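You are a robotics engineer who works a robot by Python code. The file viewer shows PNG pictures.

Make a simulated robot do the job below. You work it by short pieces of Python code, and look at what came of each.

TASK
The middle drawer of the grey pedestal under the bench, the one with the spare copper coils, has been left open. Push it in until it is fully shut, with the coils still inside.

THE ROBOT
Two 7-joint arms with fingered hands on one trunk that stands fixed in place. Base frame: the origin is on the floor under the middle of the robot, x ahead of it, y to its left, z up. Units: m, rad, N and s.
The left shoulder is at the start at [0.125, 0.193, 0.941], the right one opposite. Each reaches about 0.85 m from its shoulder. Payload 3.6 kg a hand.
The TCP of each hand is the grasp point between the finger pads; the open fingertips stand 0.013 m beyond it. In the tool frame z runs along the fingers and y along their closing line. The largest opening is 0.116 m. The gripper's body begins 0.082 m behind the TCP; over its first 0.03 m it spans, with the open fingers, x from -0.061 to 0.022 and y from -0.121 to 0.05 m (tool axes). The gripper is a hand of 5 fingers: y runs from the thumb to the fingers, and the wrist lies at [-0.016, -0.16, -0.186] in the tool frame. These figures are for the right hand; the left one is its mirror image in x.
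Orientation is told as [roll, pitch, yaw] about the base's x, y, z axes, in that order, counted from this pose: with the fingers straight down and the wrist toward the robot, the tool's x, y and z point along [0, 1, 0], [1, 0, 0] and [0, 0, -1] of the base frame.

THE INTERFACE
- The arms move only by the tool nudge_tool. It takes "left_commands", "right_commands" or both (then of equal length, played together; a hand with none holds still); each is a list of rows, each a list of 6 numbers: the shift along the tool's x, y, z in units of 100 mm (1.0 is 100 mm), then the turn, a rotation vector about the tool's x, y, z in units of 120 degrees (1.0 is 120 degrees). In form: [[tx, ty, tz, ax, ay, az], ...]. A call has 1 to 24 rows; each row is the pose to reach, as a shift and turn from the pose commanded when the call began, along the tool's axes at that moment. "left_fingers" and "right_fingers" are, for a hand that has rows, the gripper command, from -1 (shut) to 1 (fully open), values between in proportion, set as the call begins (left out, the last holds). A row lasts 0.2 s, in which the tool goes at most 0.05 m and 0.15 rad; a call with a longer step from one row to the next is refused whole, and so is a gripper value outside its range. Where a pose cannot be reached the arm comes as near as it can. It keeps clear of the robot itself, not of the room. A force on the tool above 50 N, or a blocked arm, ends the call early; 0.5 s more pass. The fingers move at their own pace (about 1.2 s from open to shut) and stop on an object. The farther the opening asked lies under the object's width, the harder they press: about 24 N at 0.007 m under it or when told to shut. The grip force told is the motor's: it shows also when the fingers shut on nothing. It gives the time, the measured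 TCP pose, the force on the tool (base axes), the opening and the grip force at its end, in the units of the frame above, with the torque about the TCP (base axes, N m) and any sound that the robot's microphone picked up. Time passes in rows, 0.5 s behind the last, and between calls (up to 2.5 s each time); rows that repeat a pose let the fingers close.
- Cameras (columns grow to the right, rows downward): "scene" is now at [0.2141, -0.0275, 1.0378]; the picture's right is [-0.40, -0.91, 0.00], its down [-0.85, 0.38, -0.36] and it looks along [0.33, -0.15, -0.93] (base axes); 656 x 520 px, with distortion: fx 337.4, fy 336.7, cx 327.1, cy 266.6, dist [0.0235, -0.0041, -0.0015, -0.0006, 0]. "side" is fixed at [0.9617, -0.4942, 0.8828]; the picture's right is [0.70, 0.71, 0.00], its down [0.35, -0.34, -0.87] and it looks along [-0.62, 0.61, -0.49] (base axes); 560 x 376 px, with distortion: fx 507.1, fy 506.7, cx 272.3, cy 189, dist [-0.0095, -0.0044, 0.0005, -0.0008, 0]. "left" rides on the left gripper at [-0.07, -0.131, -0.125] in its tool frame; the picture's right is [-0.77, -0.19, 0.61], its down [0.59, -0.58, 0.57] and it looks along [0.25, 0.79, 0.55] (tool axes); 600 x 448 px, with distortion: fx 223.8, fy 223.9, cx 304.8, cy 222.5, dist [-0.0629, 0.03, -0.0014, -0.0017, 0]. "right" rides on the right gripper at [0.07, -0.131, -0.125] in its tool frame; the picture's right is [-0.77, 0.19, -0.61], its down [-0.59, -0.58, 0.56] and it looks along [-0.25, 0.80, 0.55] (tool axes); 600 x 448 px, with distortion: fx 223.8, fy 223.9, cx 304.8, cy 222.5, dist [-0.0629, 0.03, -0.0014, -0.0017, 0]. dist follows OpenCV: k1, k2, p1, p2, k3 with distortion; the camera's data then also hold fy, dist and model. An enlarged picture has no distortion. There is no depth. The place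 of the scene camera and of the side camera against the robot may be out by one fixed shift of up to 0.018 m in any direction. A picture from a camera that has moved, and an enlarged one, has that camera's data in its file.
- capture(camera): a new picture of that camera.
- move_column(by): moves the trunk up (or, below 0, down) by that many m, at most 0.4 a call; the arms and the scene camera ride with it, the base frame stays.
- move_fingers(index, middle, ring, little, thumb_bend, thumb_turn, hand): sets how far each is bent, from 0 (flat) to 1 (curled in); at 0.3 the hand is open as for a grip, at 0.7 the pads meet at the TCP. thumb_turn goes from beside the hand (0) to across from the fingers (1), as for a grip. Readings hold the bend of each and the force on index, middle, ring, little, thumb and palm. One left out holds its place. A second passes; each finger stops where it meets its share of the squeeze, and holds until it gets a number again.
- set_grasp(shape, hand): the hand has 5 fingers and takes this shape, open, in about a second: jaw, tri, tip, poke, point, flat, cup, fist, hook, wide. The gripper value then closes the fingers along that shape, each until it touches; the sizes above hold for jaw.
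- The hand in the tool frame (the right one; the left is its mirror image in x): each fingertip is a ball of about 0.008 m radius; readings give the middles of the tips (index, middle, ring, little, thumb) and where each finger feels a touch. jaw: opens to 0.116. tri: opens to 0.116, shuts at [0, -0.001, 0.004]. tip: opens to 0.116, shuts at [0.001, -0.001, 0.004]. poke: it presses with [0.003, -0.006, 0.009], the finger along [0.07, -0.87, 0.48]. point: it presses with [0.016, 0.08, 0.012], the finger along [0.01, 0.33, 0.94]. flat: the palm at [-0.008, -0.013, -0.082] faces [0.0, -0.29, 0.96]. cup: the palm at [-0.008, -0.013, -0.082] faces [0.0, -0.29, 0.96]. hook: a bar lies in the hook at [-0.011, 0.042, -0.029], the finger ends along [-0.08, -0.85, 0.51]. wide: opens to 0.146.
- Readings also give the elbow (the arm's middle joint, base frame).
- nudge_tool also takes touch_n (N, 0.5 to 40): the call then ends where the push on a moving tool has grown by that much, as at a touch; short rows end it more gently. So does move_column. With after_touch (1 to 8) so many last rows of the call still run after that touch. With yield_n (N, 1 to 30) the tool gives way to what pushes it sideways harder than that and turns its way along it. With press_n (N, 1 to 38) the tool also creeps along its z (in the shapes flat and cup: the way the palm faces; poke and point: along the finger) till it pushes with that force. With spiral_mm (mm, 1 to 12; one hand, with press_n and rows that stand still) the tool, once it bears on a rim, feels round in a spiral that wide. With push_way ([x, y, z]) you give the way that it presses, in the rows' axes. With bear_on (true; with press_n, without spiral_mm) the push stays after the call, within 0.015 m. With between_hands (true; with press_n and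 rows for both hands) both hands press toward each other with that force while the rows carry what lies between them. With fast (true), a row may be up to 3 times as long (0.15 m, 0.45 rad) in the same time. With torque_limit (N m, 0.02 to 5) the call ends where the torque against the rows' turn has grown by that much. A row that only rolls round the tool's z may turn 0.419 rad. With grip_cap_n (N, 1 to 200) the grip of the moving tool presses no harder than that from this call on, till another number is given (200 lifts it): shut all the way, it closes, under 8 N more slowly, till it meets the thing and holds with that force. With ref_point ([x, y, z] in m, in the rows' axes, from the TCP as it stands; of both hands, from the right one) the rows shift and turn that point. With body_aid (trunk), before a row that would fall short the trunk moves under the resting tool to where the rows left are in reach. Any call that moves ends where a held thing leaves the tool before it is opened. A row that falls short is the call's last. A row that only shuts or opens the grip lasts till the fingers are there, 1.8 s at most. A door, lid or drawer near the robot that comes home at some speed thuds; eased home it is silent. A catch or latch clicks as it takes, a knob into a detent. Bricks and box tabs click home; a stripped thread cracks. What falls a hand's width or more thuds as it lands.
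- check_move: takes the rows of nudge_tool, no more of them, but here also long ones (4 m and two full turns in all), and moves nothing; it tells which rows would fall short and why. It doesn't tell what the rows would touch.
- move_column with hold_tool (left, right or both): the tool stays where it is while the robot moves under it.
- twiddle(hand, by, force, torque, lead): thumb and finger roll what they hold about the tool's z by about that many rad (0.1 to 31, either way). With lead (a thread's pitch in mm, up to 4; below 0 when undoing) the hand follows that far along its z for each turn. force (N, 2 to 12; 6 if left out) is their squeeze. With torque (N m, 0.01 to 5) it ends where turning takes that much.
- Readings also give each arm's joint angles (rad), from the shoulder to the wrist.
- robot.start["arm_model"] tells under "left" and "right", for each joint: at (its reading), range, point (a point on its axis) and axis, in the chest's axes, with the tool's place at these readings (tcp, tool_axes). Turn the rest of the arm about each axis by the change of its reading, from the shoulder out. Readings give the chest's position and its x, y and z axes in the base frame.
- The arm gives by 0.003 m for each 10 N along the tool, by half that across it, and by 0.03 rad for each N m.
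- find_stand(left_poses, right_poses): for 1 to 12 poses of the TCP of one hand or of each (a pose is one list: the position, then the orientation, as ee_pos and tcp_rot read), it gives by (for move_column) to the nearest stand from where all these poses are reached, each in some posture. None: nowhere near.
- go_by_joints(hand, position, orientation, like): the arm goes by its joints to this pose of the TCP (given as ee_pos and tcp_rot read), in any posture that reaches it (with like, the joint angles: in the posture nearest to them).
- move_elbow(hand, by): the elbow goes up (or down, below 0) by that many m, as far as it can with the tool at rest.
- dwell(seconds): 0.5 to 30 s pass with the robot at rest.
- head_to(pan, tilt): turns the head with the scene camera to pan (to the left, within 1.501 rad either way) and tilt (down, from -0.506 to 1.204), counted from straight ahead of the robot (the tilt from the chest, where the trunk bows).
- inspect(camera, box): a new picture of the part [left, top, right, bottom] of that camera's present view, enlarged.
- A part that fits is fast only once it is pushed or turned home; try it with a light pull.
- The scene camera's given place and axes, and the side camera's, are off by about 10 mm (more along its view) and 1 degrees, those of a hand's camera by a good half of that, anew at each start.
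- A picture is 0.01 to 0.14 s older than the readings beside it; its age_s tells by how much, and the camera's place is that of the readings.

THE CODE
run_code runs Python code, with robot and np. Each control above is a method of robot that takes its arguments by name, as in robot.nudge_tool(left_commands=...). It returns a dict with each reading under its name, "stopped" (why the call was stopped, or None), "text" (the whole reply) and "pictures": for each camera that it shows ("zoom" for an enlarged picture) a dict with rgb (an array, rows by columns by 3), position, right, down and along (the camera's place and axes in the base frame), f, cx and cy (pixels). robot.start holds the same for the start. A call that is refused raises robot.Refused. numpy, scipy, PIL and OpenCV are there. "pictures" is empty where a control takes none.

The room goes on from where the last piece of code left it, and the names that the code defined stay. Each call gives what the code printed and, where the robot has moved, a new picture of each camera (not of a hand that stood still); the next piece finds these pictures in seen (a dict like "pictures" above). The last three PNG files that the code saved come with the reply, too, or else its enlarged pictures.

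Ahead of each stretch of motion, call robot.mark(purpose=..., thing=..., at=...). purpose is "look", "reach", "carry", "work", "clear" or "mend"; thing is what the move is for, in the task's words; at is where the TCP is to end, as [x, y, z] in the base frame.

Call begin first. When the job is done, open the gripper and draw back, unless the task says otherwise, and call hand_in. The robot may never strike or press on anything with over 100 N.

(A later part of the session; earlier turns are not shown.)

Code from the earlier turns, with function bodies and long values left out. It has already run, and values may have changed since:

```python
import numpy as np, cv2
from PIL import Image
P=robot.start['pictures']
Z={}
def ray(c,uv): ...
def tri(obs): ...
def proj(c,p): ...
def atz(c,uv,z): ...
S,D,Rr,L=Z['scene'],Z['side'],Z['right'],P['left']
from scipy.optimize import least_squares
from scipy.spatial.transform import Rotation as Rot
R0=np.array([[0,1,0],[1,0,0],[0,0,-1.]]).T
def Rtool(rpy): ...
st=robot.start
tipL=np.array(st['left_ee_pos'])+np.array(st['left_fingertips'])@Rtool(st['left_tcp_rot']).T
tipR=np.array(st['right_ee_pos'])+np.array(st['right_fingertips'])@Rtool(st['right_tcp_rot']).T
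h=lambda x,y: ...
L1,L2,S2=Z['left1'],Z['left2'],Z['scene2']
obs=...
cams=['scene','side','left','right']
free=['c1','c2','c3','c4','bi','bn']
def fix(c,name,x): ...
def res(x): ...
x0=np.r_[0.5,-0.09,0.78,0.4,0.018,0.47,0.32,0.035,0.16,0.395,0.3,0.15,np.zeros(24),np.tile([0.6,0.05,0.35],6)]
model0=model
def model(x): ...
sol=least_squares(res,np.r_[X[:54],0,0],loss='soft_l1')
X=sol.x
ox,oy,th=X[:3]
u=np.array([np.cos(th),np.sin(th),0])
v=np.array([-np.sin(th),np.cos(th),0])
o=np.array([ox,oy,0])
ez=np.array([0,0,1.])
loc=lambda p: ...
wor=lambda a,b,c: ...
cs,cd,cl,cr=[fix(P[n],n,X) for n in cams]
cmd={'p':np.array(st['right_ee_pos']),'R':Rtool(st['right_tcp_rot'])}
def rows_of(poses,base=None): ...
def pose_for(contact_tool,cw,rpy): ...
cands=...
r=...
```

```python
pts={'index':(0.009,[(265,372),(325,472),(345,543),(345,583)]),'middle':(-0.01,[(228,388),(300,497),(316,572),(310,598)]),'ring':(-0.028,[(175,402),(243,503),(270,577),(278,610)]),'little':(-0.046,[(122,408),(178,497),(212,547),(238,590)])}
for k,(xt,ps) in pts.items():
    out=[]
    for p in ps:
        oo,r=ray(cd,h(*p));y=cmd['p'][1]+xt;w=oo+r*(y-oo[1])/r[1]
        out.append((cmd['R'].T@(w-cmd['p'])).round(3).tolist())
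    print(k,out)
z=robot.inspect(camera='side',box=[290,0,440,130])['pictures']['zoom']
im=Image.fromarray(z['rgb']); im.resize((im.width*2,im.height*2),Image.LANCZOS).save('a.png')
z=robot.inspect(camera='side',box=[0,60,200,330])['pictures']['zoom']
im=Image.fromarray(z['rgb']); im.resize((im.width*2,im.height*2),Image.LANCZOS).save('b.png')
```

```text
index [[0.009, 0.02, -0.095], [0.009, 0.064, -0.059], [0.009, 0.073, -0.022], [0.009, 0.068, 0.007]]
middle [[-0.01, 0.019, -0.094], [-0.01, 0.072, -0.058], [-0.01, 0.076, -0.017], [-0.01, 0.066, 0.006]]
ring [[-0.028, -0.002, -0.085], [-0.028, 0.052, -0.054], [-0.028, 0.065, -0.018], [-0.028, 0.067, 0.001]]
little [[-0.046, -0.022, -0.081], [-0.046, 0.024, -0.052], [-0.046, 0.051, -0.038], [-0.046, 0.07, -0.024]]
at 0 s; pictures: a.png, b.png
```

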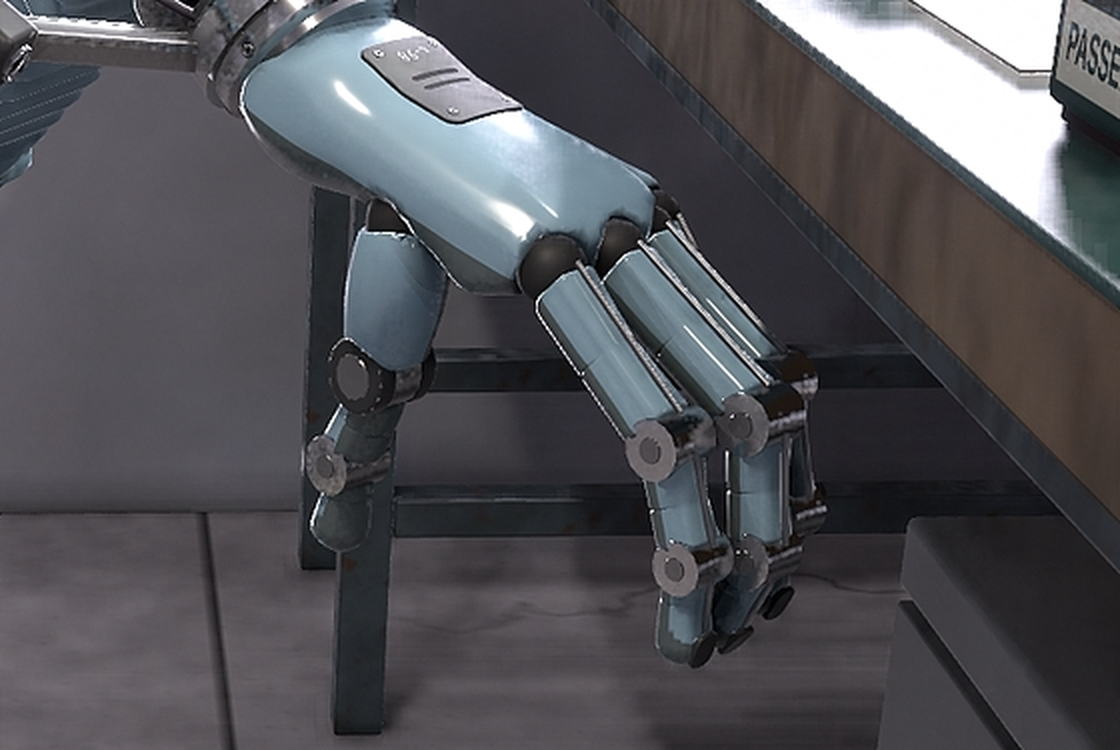

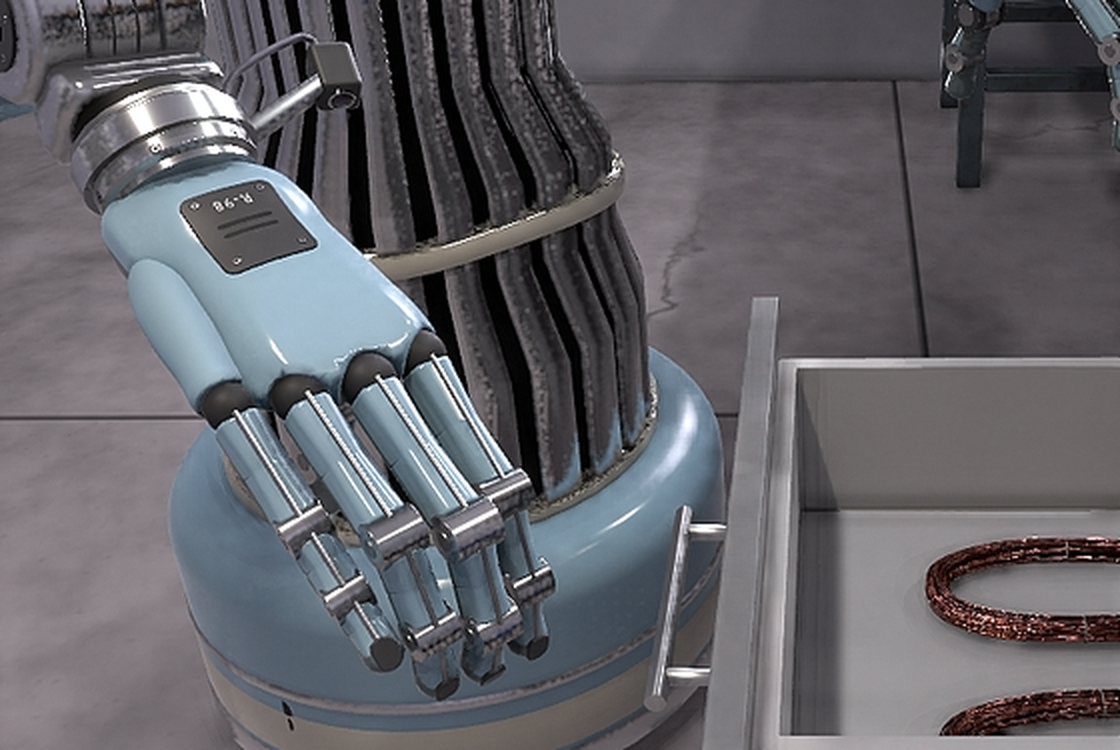

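```python
from scipy.spatial.transform import Slerp
CT=np.array([-0.005,0.082,-0.036])   # back of the middle phalanges, tool frame
RPY=[0,10,np.degrees(th)]
pG,RG=pose_for(CT,wor(-0.045-0.022,0.01,0.369),RPY)
p0,Rs=cmd['p'],cmd['R']
c1=p0+(pG-p0)*0.35-0.03*u; c2=pG-0.04*u+0.03*ez-0.03*v
sl=Slerp([0,1],Rot.from_matrix([Rs,RG]))
N=13;poses=[]
for i in range(1,N+1):
    t=i/N;s=t*t*(3-2*t)
    p=(1-s)**3*p0+3*(1-s)**2*s*c1+3*(1-s)*s*s*c2+s**3*pG
    poses.append((p,sl(s).as_matrix()))
for p,R in poses: print(loc(p),loc(p+R@np.array([0,0.085,-0.018])))
rows=rows_of(poses)
chk=robot.check_move(right_commands=rows)['text'];print(chk)
print(robot.check_move(right_commands=rows_of([(pG+s*u,RG) for s in [0,.1,.2,.3,.345]]))['text'])
if 'every row is in reach' in chk:
    robot.mark(purpose='reach',thing='handle of the middle drawer',at=pG.tolist())
    r=robot.nudge_tool(right_commands=rows);print(r['text'])
    cmd={'p':pG,'R':RG}
```

```text
[-0.112 -0.193  0.545] [-0.05  -0.252  0.562]
[-0.118 -0.182  0.534] [-0.054 -0.239  0.552]
[-0.127 -0.165  0.518] [-0.061 -0.218  0.534]
[-0.138 -0.143  0.497] [-0.068 -0.191  0.512]
[-0.15  -0.116  0.473] [-0.075 -0.159  0.486]
[-0.16  -0.088  0.446] [-0.082 -0.125  0.458]
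[-0.167 -0.061  0.42 ] [-0.086 -0.09   0.43 ]
[-0.17  -0.036  0.397] [-0.087 -0.058  0.405]
[-0.17  -0.016  0.378] [-0.085 -0.031  0.384]
[-0.166 -0.001  0.364] [-0.08  -0.01   0.369]
[-0.161  0.008  0.354] [-0.074  0.004  0.358]
[-0.156  0.013  0.349] [-0.069  0.012  0.353]
[-0.154  0.015  0.348] [-0.067  0.015  0.351]
every row is in reach
right fingertips at the last pose, as now bent (base frame): [[0.4, -0.129, 0.331], [0.414, -0.143, 0.331], [0.427, -0.155, 0.336], [0.441, -0.164, 0.356], [0.314, -0.228, 0.355]]
every row is in reach
right fingertips at the last pose, as now bent (base frame): [[0.645, 0.114, 0.332], [0.658, 0.1, 0.332], [0.672, 0.088, 0.337], [0.686, 0.079, 0.356], [0.559, 0.015, 0.356]]
t: 3.0
left_ee_pos: [0.4708, 0.1858, 0.5899]
left_tcp_rot: [0.001, -0.001, 0.001]
left_force: [0.3, 0.9, 0.5]
left_ft_torque: [0.0, 0.01, -0.02]
left_opening: 0.1159
left_finger_force: 0.2
left_shape: jaw
left_bend: [0.3, 0.3, 0.3, 0.3, 0.3, 0.98]
left_finger forces: [0.0, 0.1, 0.0, 0.0, 0.0, 0.0]
left_fingertips: [[-0.0096, 0.0655, 0.005], [0.0101, 0.0653, 0.0053], [0.0282, 0.0657, 0.0008], [0.0435, 0.0656, -0.0201], [0.0006, -0.067, 0.0034]]
left_joint angles: [0.054, 0.246, -0.052, 2.494, 0.038, -1.339, 0.244]
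left_elbow: [0.0612, 0.2662, 0.645]
right_ee_pos: [0.3612, -0.1798, 0.3474]
right_tcp_rot: [0.006, 0.173, 0.783]
right_force: [-0.2, 0.1, 0.1]
right_ft_torque: [-0.03, 0.04, 0.03]
right_opening: 0.1159
right_finger_force: 0.1
right_shape: jaw
right_bend: [0.3, 0.3, 0.3, 0.3, 0.3, 0.98]
right_finger forces: [0.0, 0.1, 0.0, 0.1, 0.0, 0.1]
right_fingertips: [[0.0086, 0.0665, 0.0044], [-0.0099, 0.0661, 0.0046], [-0.0279, 0.0655, -0.0002], [-0.0445, 0.0665, -0.0201], [-0.0003, -0.0667, 0.0049]]
right_joint angles: [-0.01, 0.73, -0.436, 1.78, 0.826, -0.503, -0.52]
right_elbow: [0.0618, -0.3941, 0.7083]
right joints allow a turn about the tool's z of: [0.698, -3.316]
trunk travel left (down, up): [-0.141, 0.621]
chest position: [0.1069, -0.0002, 0.9488]
chest axes: [[0.9358, 0.0001, -0.3525], [0.0, 1.0, 0.0001], [0.3525, -0.0001, 0.9358]]
head pan, tilt: [-0.417, 1.201]
at 3 s; pictures: scene, right, side
```

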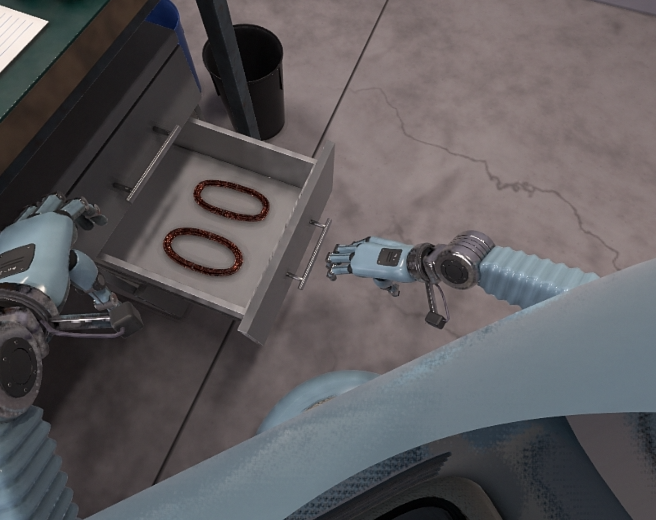

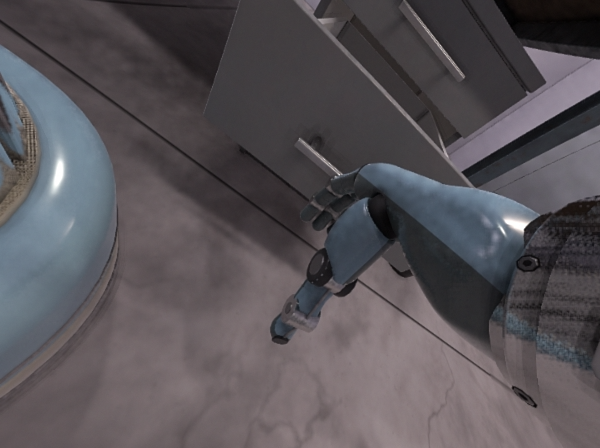

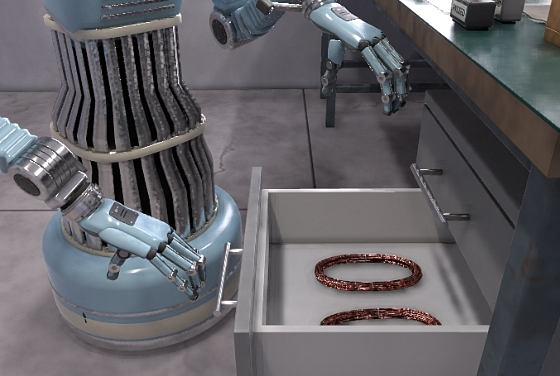

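```python
zs=robot.inspect(camera='side',box=[150,215,270,335])['pictures']['zoom']
zr=robot.inspect(camera='right',box=[260,110,400,250])['pictures']['zoom']
zc=robot.inspect(camera='scene',box=[280,205,390,305])['pictures']['zoom']
m=model(X)
pm=np.array(r['right_ee_pos']);Rm=Rtool(r['right_tcp_rot'])
tips=pm+np.array(r['right_fingertips'])@Rm.T
def fixhand(c):
    # carry the fitted mount error over to the new hand pose
    d=X[30:36];Q=Rm@Rtool(st['right_tcp_rot']).T
    c2=dict(c);c2['position']=c['position']+Q@d[:3];W=Rot.from_rotvec(Q@d[3:]).as_matrix()
    for k in ['right','down','along']:c2[k]=W@c[k]
    return c2
for n,c in [('a',fix(zs,'side',X)),('b',fixhand(zr)),('c',fix(zc,'scene',X))]:
    im=c['rgb'].copy()
    for p in [m['hf'],m['hn']]: cv2.circle(im,tuple(int(a) for a in proj(c,p)),4,(255,0,0),1)
    for p in tips: cv2.circle(im,tuple(int(a) for a in proj(c,p)),4,(0,255,0),1)
    cv2.circle(im,tuple(int(a) for a in proj(c,pm+Rm@CT)),4,(255,255,0),1)
    Image.fromarray(im).resize((im.shape[1]*3//2,im.shape[0]*3//2),Image.LANCZOS).save(n+'.png')
```

```text
at 3 s; pictures: a.png, b.png, c.png
```

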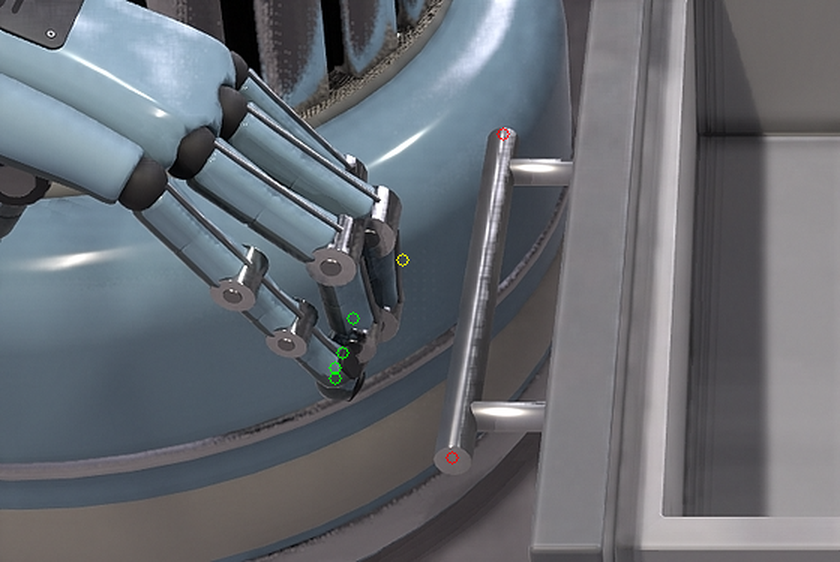

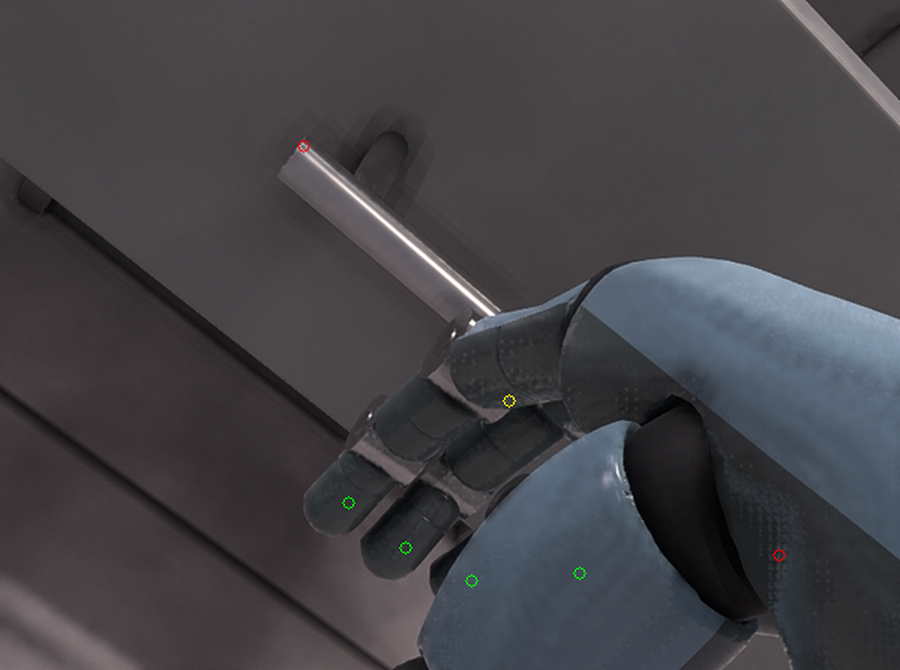

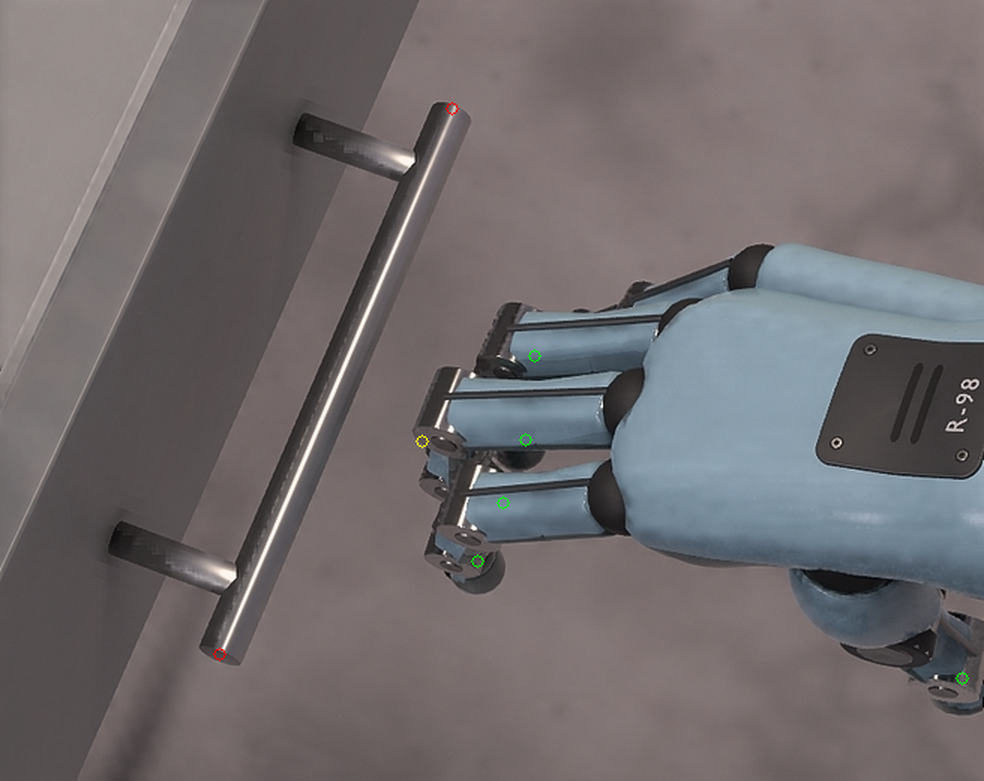

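```python
steps=np.array([5,7,7,7,10,13,16,18,19,19,19,19,19,19,18,16,14,12,10,8,6,5])/1000
ss=np.cumsum(steps)
poses=[(pG+s*u-ez*0.002*min(1,s/0.015),RG) for s in ss]
rows=rows_of(poses)
chk=robot.check_move(right_commands=rows)['text'];print(chk)
pHome=pG+0.32*u-0.002*ez
if 'every row is in reach' in chk:
    robot.mark(purpose='work',thing='middle drawer: push it shut',at=pHome.tolist())
    r=robot.nudge_tool(right_commands=rows);print(r['text'])
    if not r['stopped']: cmd={'p':poses[-1][0],'R':RG}
    print(loc(np.array(r['right_ee_pos'])),loc(cmd['p']),np.array(r['right_force'])@u)
```

```text
every row is in reach
right fingertips at the last pose, as now bent (base frame): [[0.603, 0.072, 0.33], [0.617, 0.059, 0.33], [0.63, 0.047, 0.335], [0.644, 0.038, 0.354], [0.517, -0.026, 0.354]]
t: 7.8
left_ee_pos: [0.4709, 0.1861, 0.5896]
left_tcp_rot: [0.001, -0.001, 0.003]
left_force: [-0.4, -0.3, 0.5]
left_ft_torque: [0.0, 0.03, -0.01]
left_opening: 0.1159
left_finger_force: 0.1
left_shape: jaw
left_bend: [0.3, 0.3, 0.3, 0.3, 0.3, 0.98]
left_finger forces: [0.0, 0.0, 0.1, 0.0, 0.1, 0.0]
left_fingertips: [[-0.0096, 0.0655, 0.005], [0.0101, 0.0653, 0.0053], [0.0282, 0.0657, 0.0008], [0.0435, 0.0656, -0.0201], [0.0006, -0.067, 0.0034]]
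left_joint angles: [0.052, 0.246, -0.054, 2.491, 0.037, -1.335, 0.244]
left_elbow: [0.0643, 0.2666, 0.644]
right_ee_pos: [0.5648, 0.0206, 0.345]
right_tcp_rot: [0.006, 0.175, 0.781]
right_force: [-1.2, -2.0, -1.4]
right_ft_torque: [-0.01, 0.03, -0.01]
right_opening: 0.1158
right_finger_force: 0.1
right_shape: jaw
right_bend: [0.3, 0.3, 0.3, 0.3, 0.3, 0.98]
right_finger forces: [0.0, 2.3, 0.0, 0.0, 0.0, 0.0]
right_fingertips: [[0.0086, 0.0665, 0.0044], [-0.0096, 0.0661, 0.0037], [-0.0279, 0.0655, -0.0002], [-0.0445, 0.0665, -0.0201], [-0.0003, -0.0667, 0.0049]]
right_touch: [-, [-0.0088, 0.0817, -0.0367], -, -, -]
right_joint angles: [0.665, 0.222, -0.524, 1.173, 0.531, -0.688, -0.312]
right_elbow: [0.2526, -0.2202, 0.6526]
right joints allow a turn about the tool's z of: [0.698, -0.524]
trunk travel left (down, up): [-0.141, 0.621]
chest position: [0.1062, -0.0004, 0.9499]
chest axes: [[0.9362, 0.0001, -0.3516], [-0.0001, 1.0, -0.0001], [0.3516, 0.0002, 0.9362]]
head pan, tilt: [-0.417, 1.201]
[0.132 0.015 0.345] [0.132 0.015 0.346] -2.261907915450734
at 8 s; pictures: scene, right, side
```

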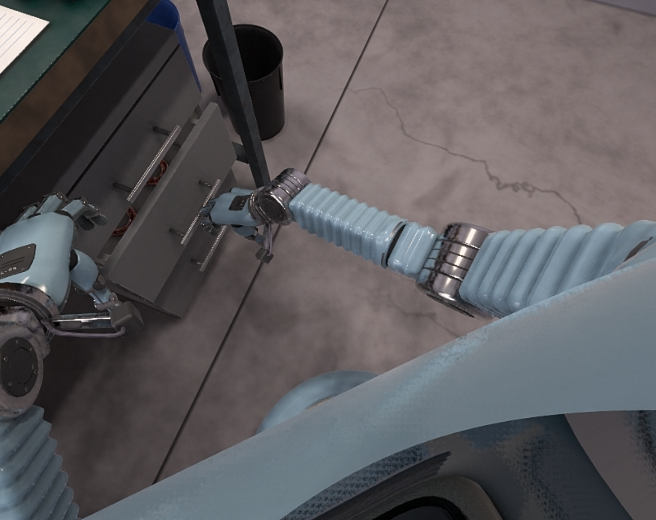

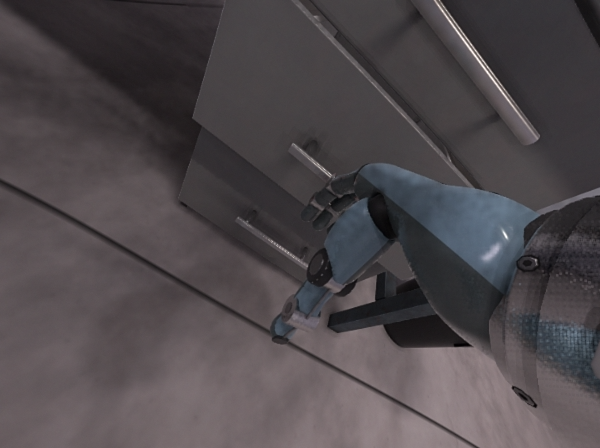

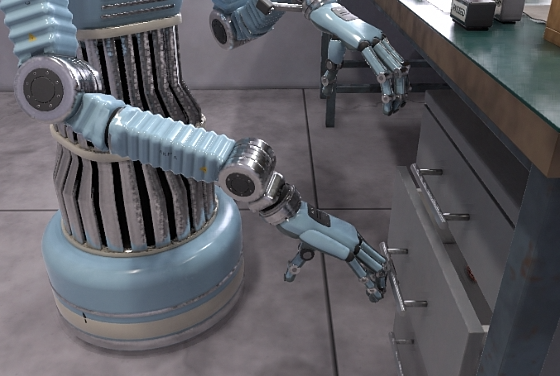

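```python
z=robot.inspect(camera='scene',box=[90,90,250,290])['pictures']['zoom']
Image.fromarray(z['rgb']).save('a.png')
pB=cmd['p'].copy()
ss=np.cumsum([4,4,4,4,4,4,3,3,3,2,2,2,2,2,2,2])/1000
poses=[(pB+s*u,RG) for s in ss]
r=robot.nudge_tool(right_commands=rows_of(poses),touch_n=10);print(r['text'])
print(loc(np.array(r['right_ee_pos'])),(np.array(r['right_ee_pos'])-pB)@u,np.array(r['right_force'])@u)
```

```text
t: 11.2
left_ee_pos: [0.4707, 0.186, 0.5901]
left_tcp_rot: [0.001, -0.001, 0.003]
left_force: [0.5, -0.4, -0.1]
left_ft_torque: [-0.04, -0.01, 0.0]
left_opening: 0.1159
left_finger_force: 0.1
left_shape: jaw
left_bend: [0.3, 0.3, 0.3, 0.3, 0.3, 0.98]
left_finger forces: [0.0, 0.0, 0.1, 0.1, 0.1, 0.1]
left_fingertips: [[-0.0096, 0.0655, 0.005], [0.0101, 0.0653, 0.0053], [0.0282, 0.0657, 0.0008], [0.0435, 0.0656, -0.0201], [0.0006, -0.067, 0.0034]]
left_joint angles: [0.052, 0.246, -0.052, 2.492, 0.037, -1.337, 0.244]
left_elbow: [0.0637, 0.2643, 0.6451]
right_ee_pos: [0.589, 0.0454, 0.3432]
right_tcp_rot: [0.006, 0.17, 0.778]
right_force: [-4.5, -5.7, 1.2]
right_ft_torque: [0.19, -0.2, -0.13]
right_opening: 0.1159
right_finger_force: 0.0
right_shape: jaw
right_bend: [0.3, 0.3, 0.3, 0.3, 0.3, 0.98]
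right_finger forces: [0.0, 7.5, 0.0, 0.0, 0.1, 0.0]
right_fingertips: [[0.0086, 0.0665, 0.0044], [-0.0095, 0.0655, 0.005], [-0.0279, 0.0655, -0.0002], [-0.0445, 0.0665, -0.0201], [-0.0003, -0.0667, 0.0049]]
right_touch: [-, [-0.0104, 0.0821, -0.0374], -, -, -]
right_joint angles: [0.768, 0.155, -0.524, 1.007, 0.546, -0.637, -0.328]
right_elbow: [0.2812, -0.1975, 0.662]
right joints allow a turn about the tool's z of: [0.698, -0.349]
trunk travel left (down, up): [-0.141, 0.621]
chest position: [0.1059, -0.0006, 0.9499]
chest axes: [[0.9363, -0.0002, -0.3513], [0.0003, 1.0, 0.0001], [0.3513, -0.0002, 0.9363]]
head pan, tilt: [-0.417, 1.201]
heard: click
stopped in row 15 (right hand): the force on the tool changed by as much as was asked; the commanded pose now lies on the row's line, as far along as the tool got
[0.167 0.015 0.343] 0.035108696278972985 -7.211234368166486
at 11 s; pictures: scene, right, side, a.png
```

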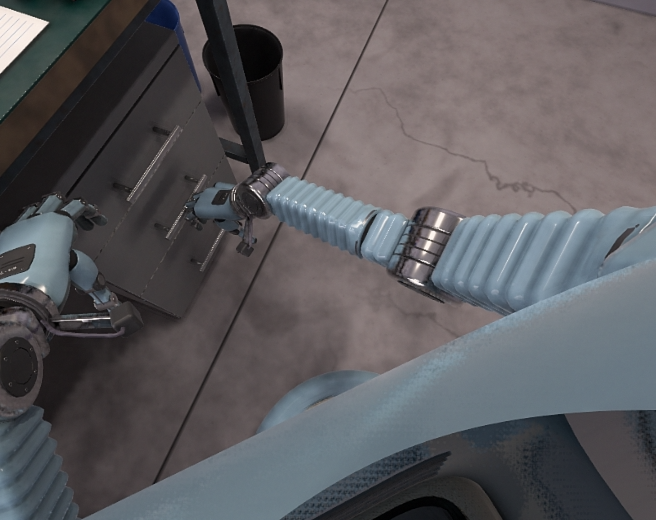

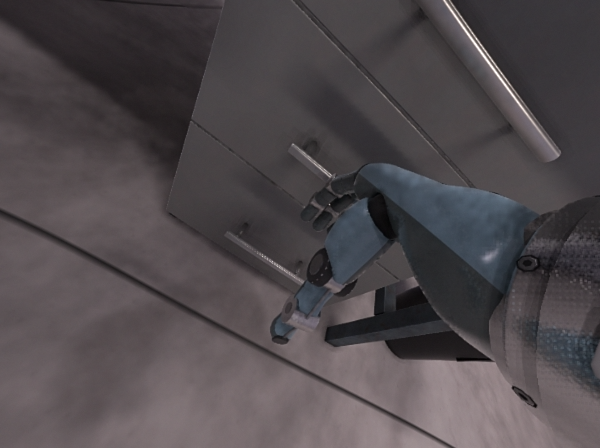

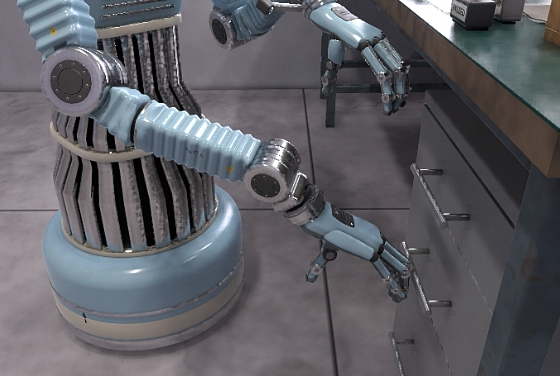

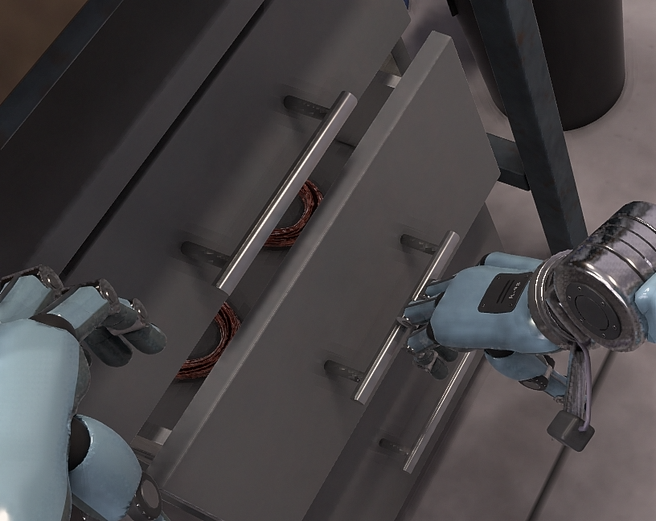

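```python
for n,c,b in [('a','side',[380,180,520,376]),('b','left',[290,60,420,340]),('c','right',[150,60,260,230])]:
    z=robot.inspect(camera=c,box=b)['pictures']['zoom']
    im=Image.fromarray(z['rgb']);im.resize((im.width*2,im.height*2),Image.LANCZOS).save(n+'.png')
```

```text
at 11 s; pictures: a.png, b.png, c.png
```

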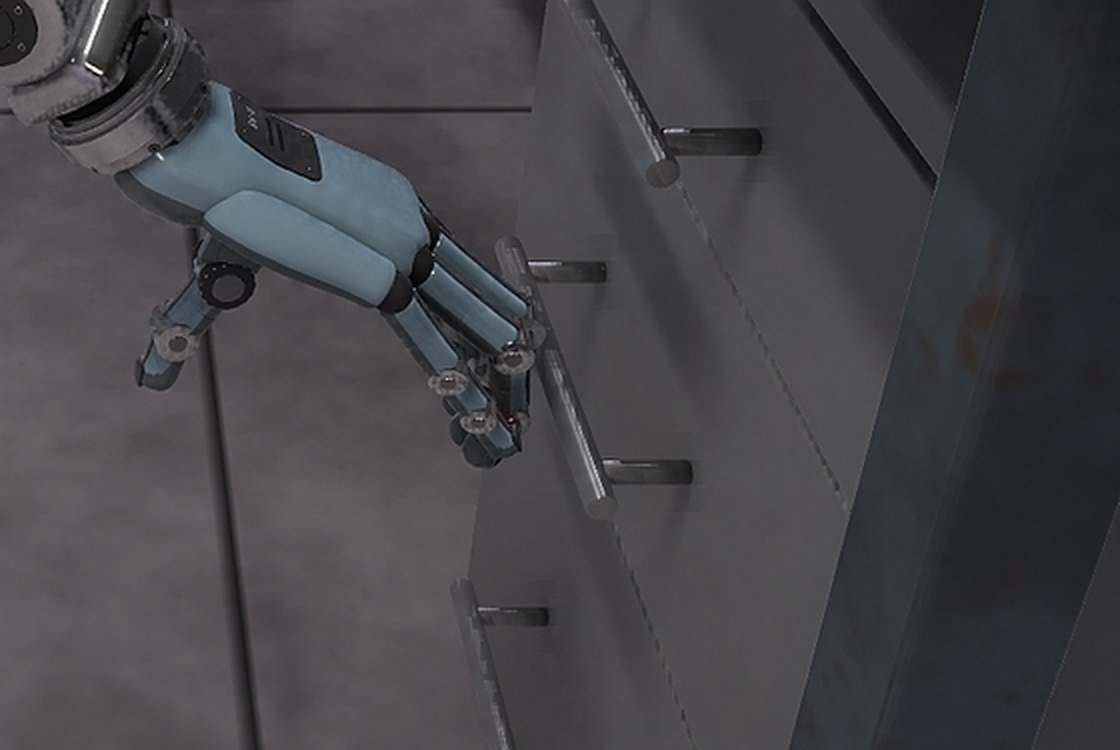

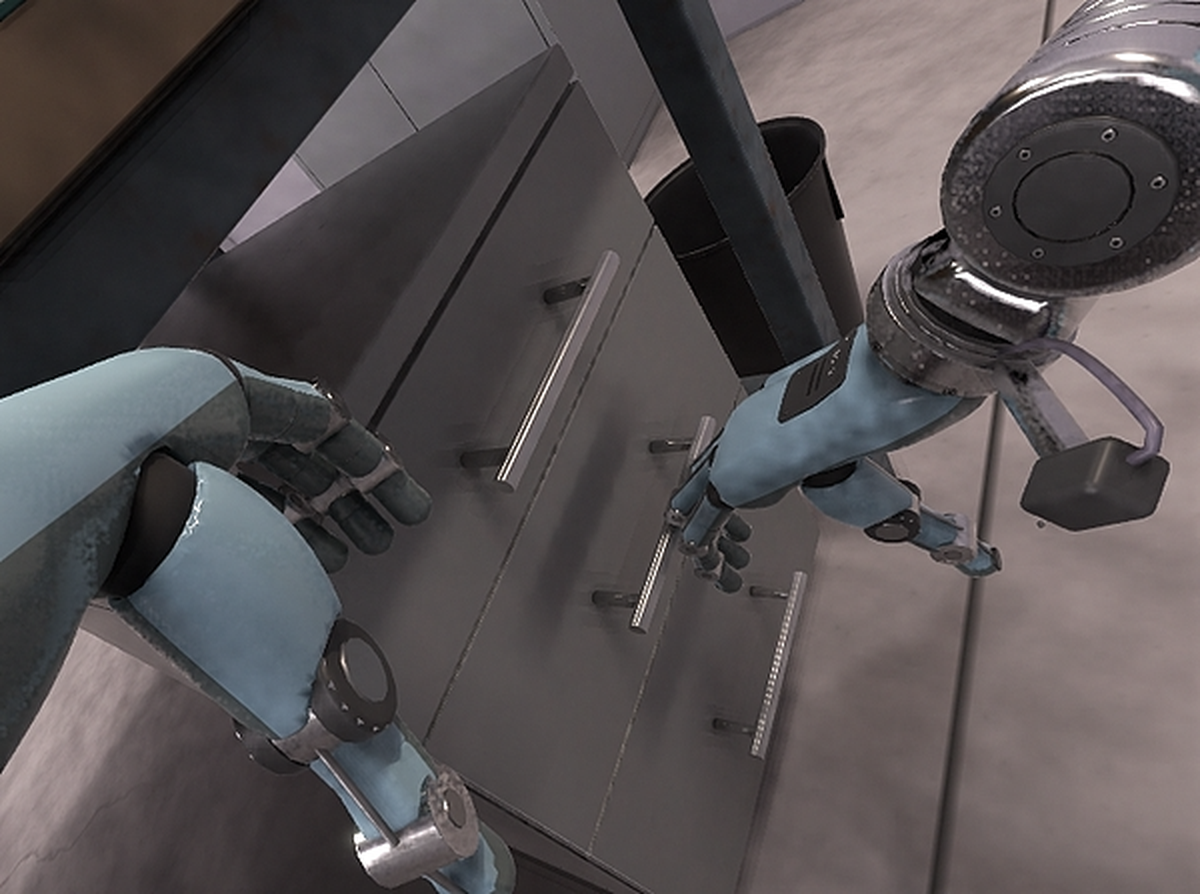

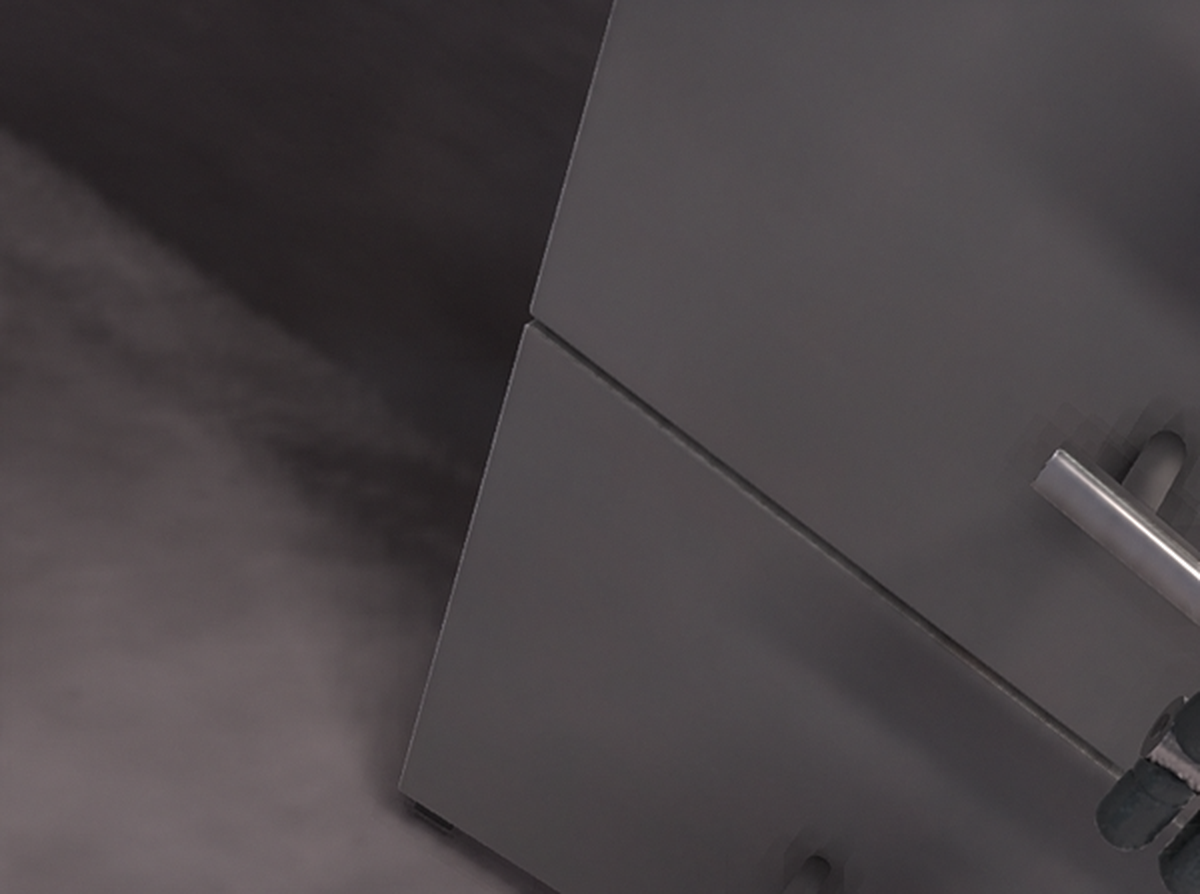

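```python
pn=np.array(r['right_ee_pos'])
cmd={'p':pB+0.037*u,'R':RG}
pE=cmd['p']-0.18*u-0.04*v+0.07*ez
c1=cmd['p']-0.09*u
N=9;poses=[]
for i in range(1,N+1):
    t=i/N;s=t*t*(3-2*t)
    poses.append(((1-s)**2*cmd['p']+2*s*(1-s)*c1+s*s*pE,RG))
rows=rows_of(poses)
chk=robot.check_move(right_commands=rows)['text'];print(chk)
if 'every row is in reach' in chk:
    robot.mark(purpose='clear',thing='middle drawer',at=pE.tolist())
    r=robot.nudge_tool(right_commands=rows);print(r['text'])
for n,c,b in [('a','side',[380,180,520,376]),('b','left',[290,60,420,340]),('c','scene',[90,90,250,290])]:
    z=robot.inspect(camera=c,box=b)['pictures']['zoom']
    im=Image.fromarray(z['rgb']);im.resize((im.width*2,im.height*2),Image.LANCZOS).save(n+'.png')
```

```text
every row is in reach
right fingertips at the last pose, as now bent (base frame): [[0.531, -0.056, 0.4], [0.544, -0.07, 0.4], [0.557, -0.082, 0.405], [0.571, -0.091, 0.424], [0.444, -0.155, 0.424]]
t: 13.4
left_ee_pos: [0.4704, 0.1848, 0.5906]
left_tcp_rot: [0.001, -0.001, 0.003]
left_force: [0.5, 0.1, -0.1]
left_ft_torque: [-0.03, -0.02, 0.05]
left_opening: 0.1159
left_finger_force: 0.0
left_shape: jaw
left_bend: [0.3, 0.3, 0.3, 0.3, 0.3, 0.98]
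left_finger forces: [0.0, 0.1, 0.0, 0.1, 0.0, 0.1]
left_fingertips: [[-0.0096, 0.0655, 0.005], [0.0101, 0.0653, 0.0053], [0.0282, 0.0657, 0.0008], [0.0435, 0.0656, -0.0201], [0.0006, -0.067, 0.0034]]
left_joint angles: [0.051, 0.244, -0.056, 2.491, 0.035, -1.335, 0.244]
left_elbow: [0.059, 0.2656, 0.6444]
right_ee_pos: [0.4915, -0.109, 0.4156]
right_tcp_rot: [0.004, 0.174, 0.781]
right_force: [-0.7, 0.5, 0.2]
right_ft_torque: [0.04, 0.0, 0.02]
right_opening: 0.116
right_finger_force: 0.0
right_shape: jaw
right_bend: [0.3, 0.3, 0.3, 0.3, 0.3, 0.98]
right_finger forces: [0.0, 0.0, 0.0, 0.0, 0.2, 0.0]
right_fingertips: [[0.0086, 0.0665, 0.0044], [-0.0095, 0.0655, 0.005], [-0.0279, 0.0655, -0.0002], [-0.0445, 0.0665, -0.0201], [-0.0003, -0.0667, 0.0049]]
right_joint angles: [0.339, 0.592, -0.414, 1.784, 0.688, -0.86, -0.293]
right_elbow: [0.1645, -0.348, 0.6711]
right joints allow a turn about the tool's z of: [0.873, -1.396]
trunk travel left (down, up): [-0.141, 0.621]
chest position: [0.106, -0.0006, 0.9499]
chest axes: [[0.9362, -0.0001, -0.3514], [0.0001, 1.0, 0.0001], [0.3514, -0.0002, 0.9362]]
head pan, tilt: [-0.417, 1.201]
at 13 s; pictures: scene, right, side, a.png, b.png, c.png
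```

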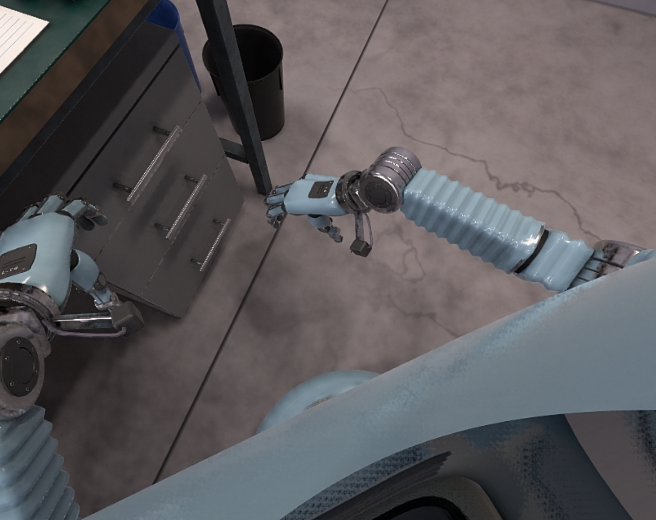

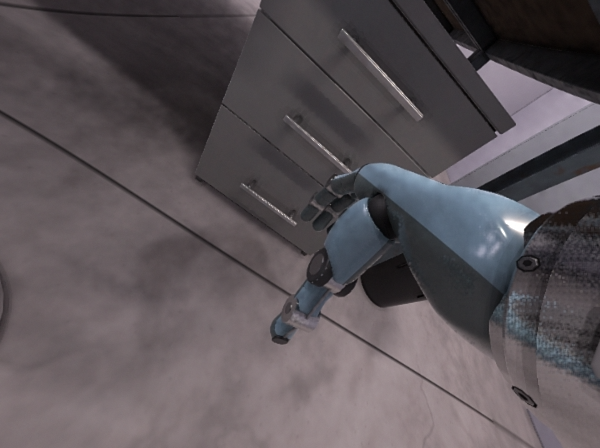

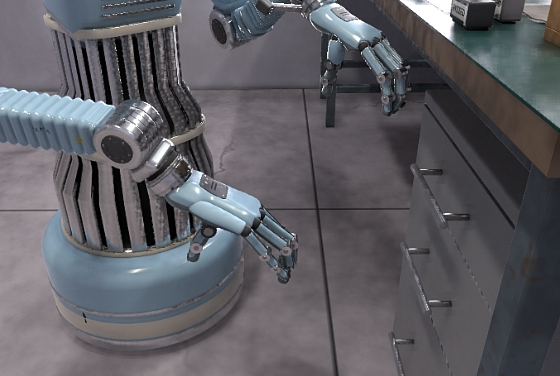

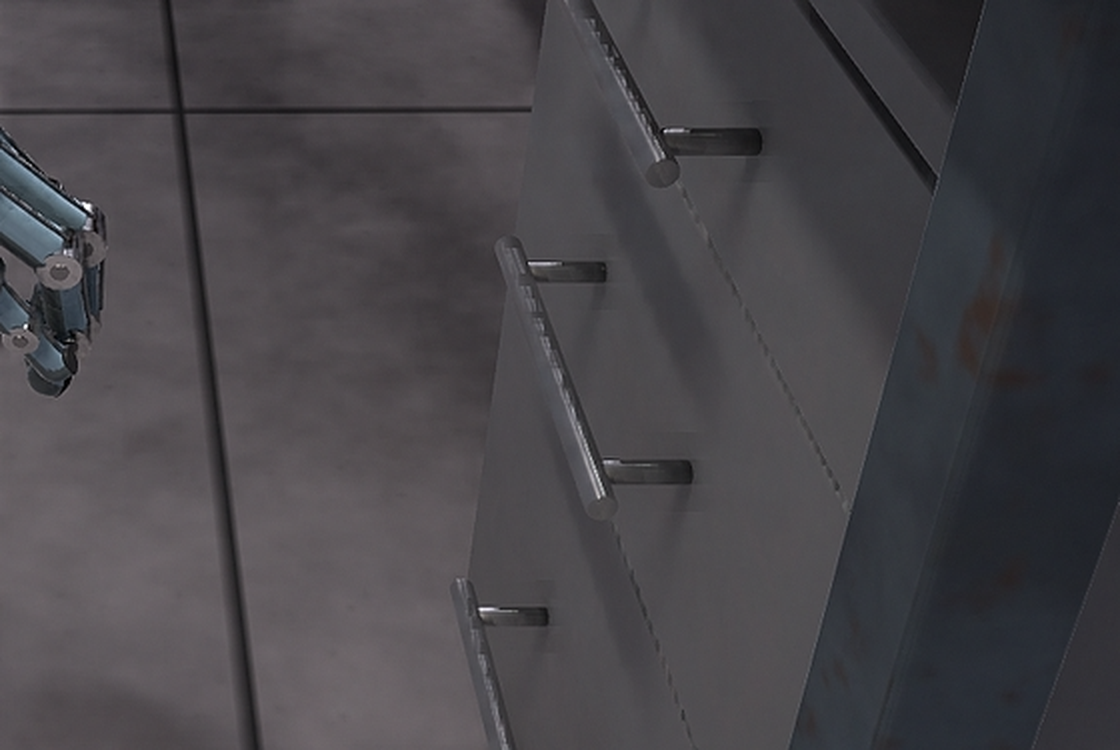

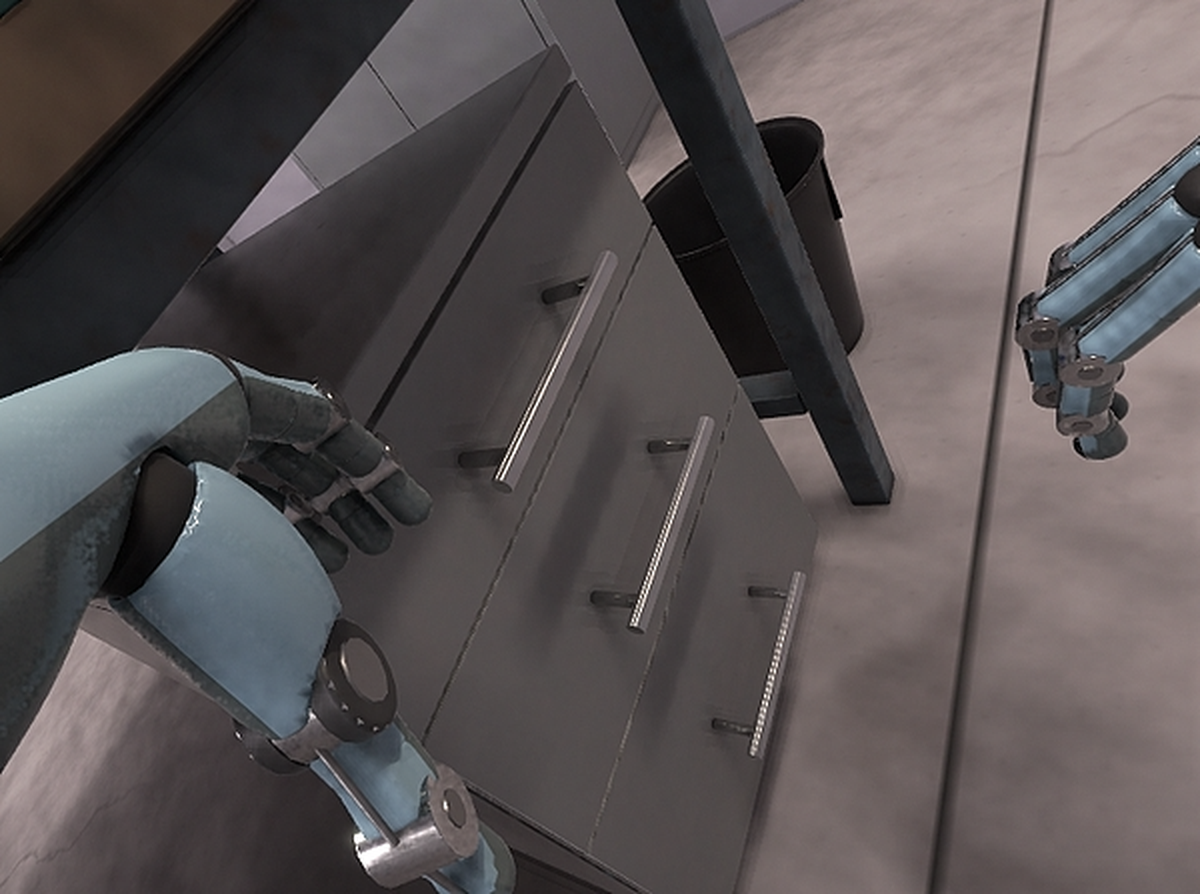

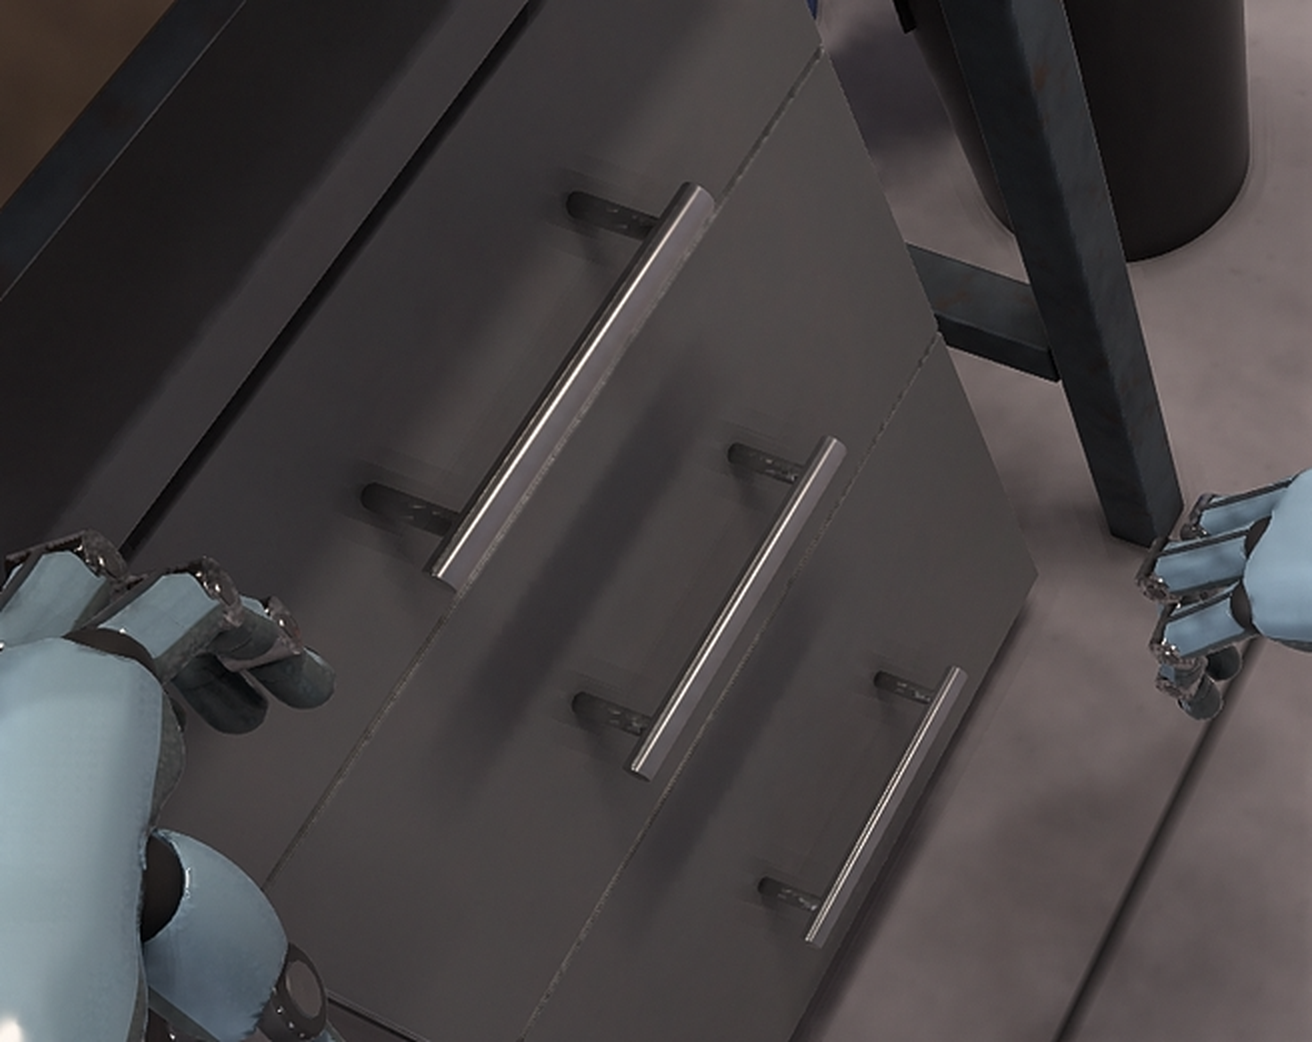

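Request:
hand_in()

```text
Handed in.
```

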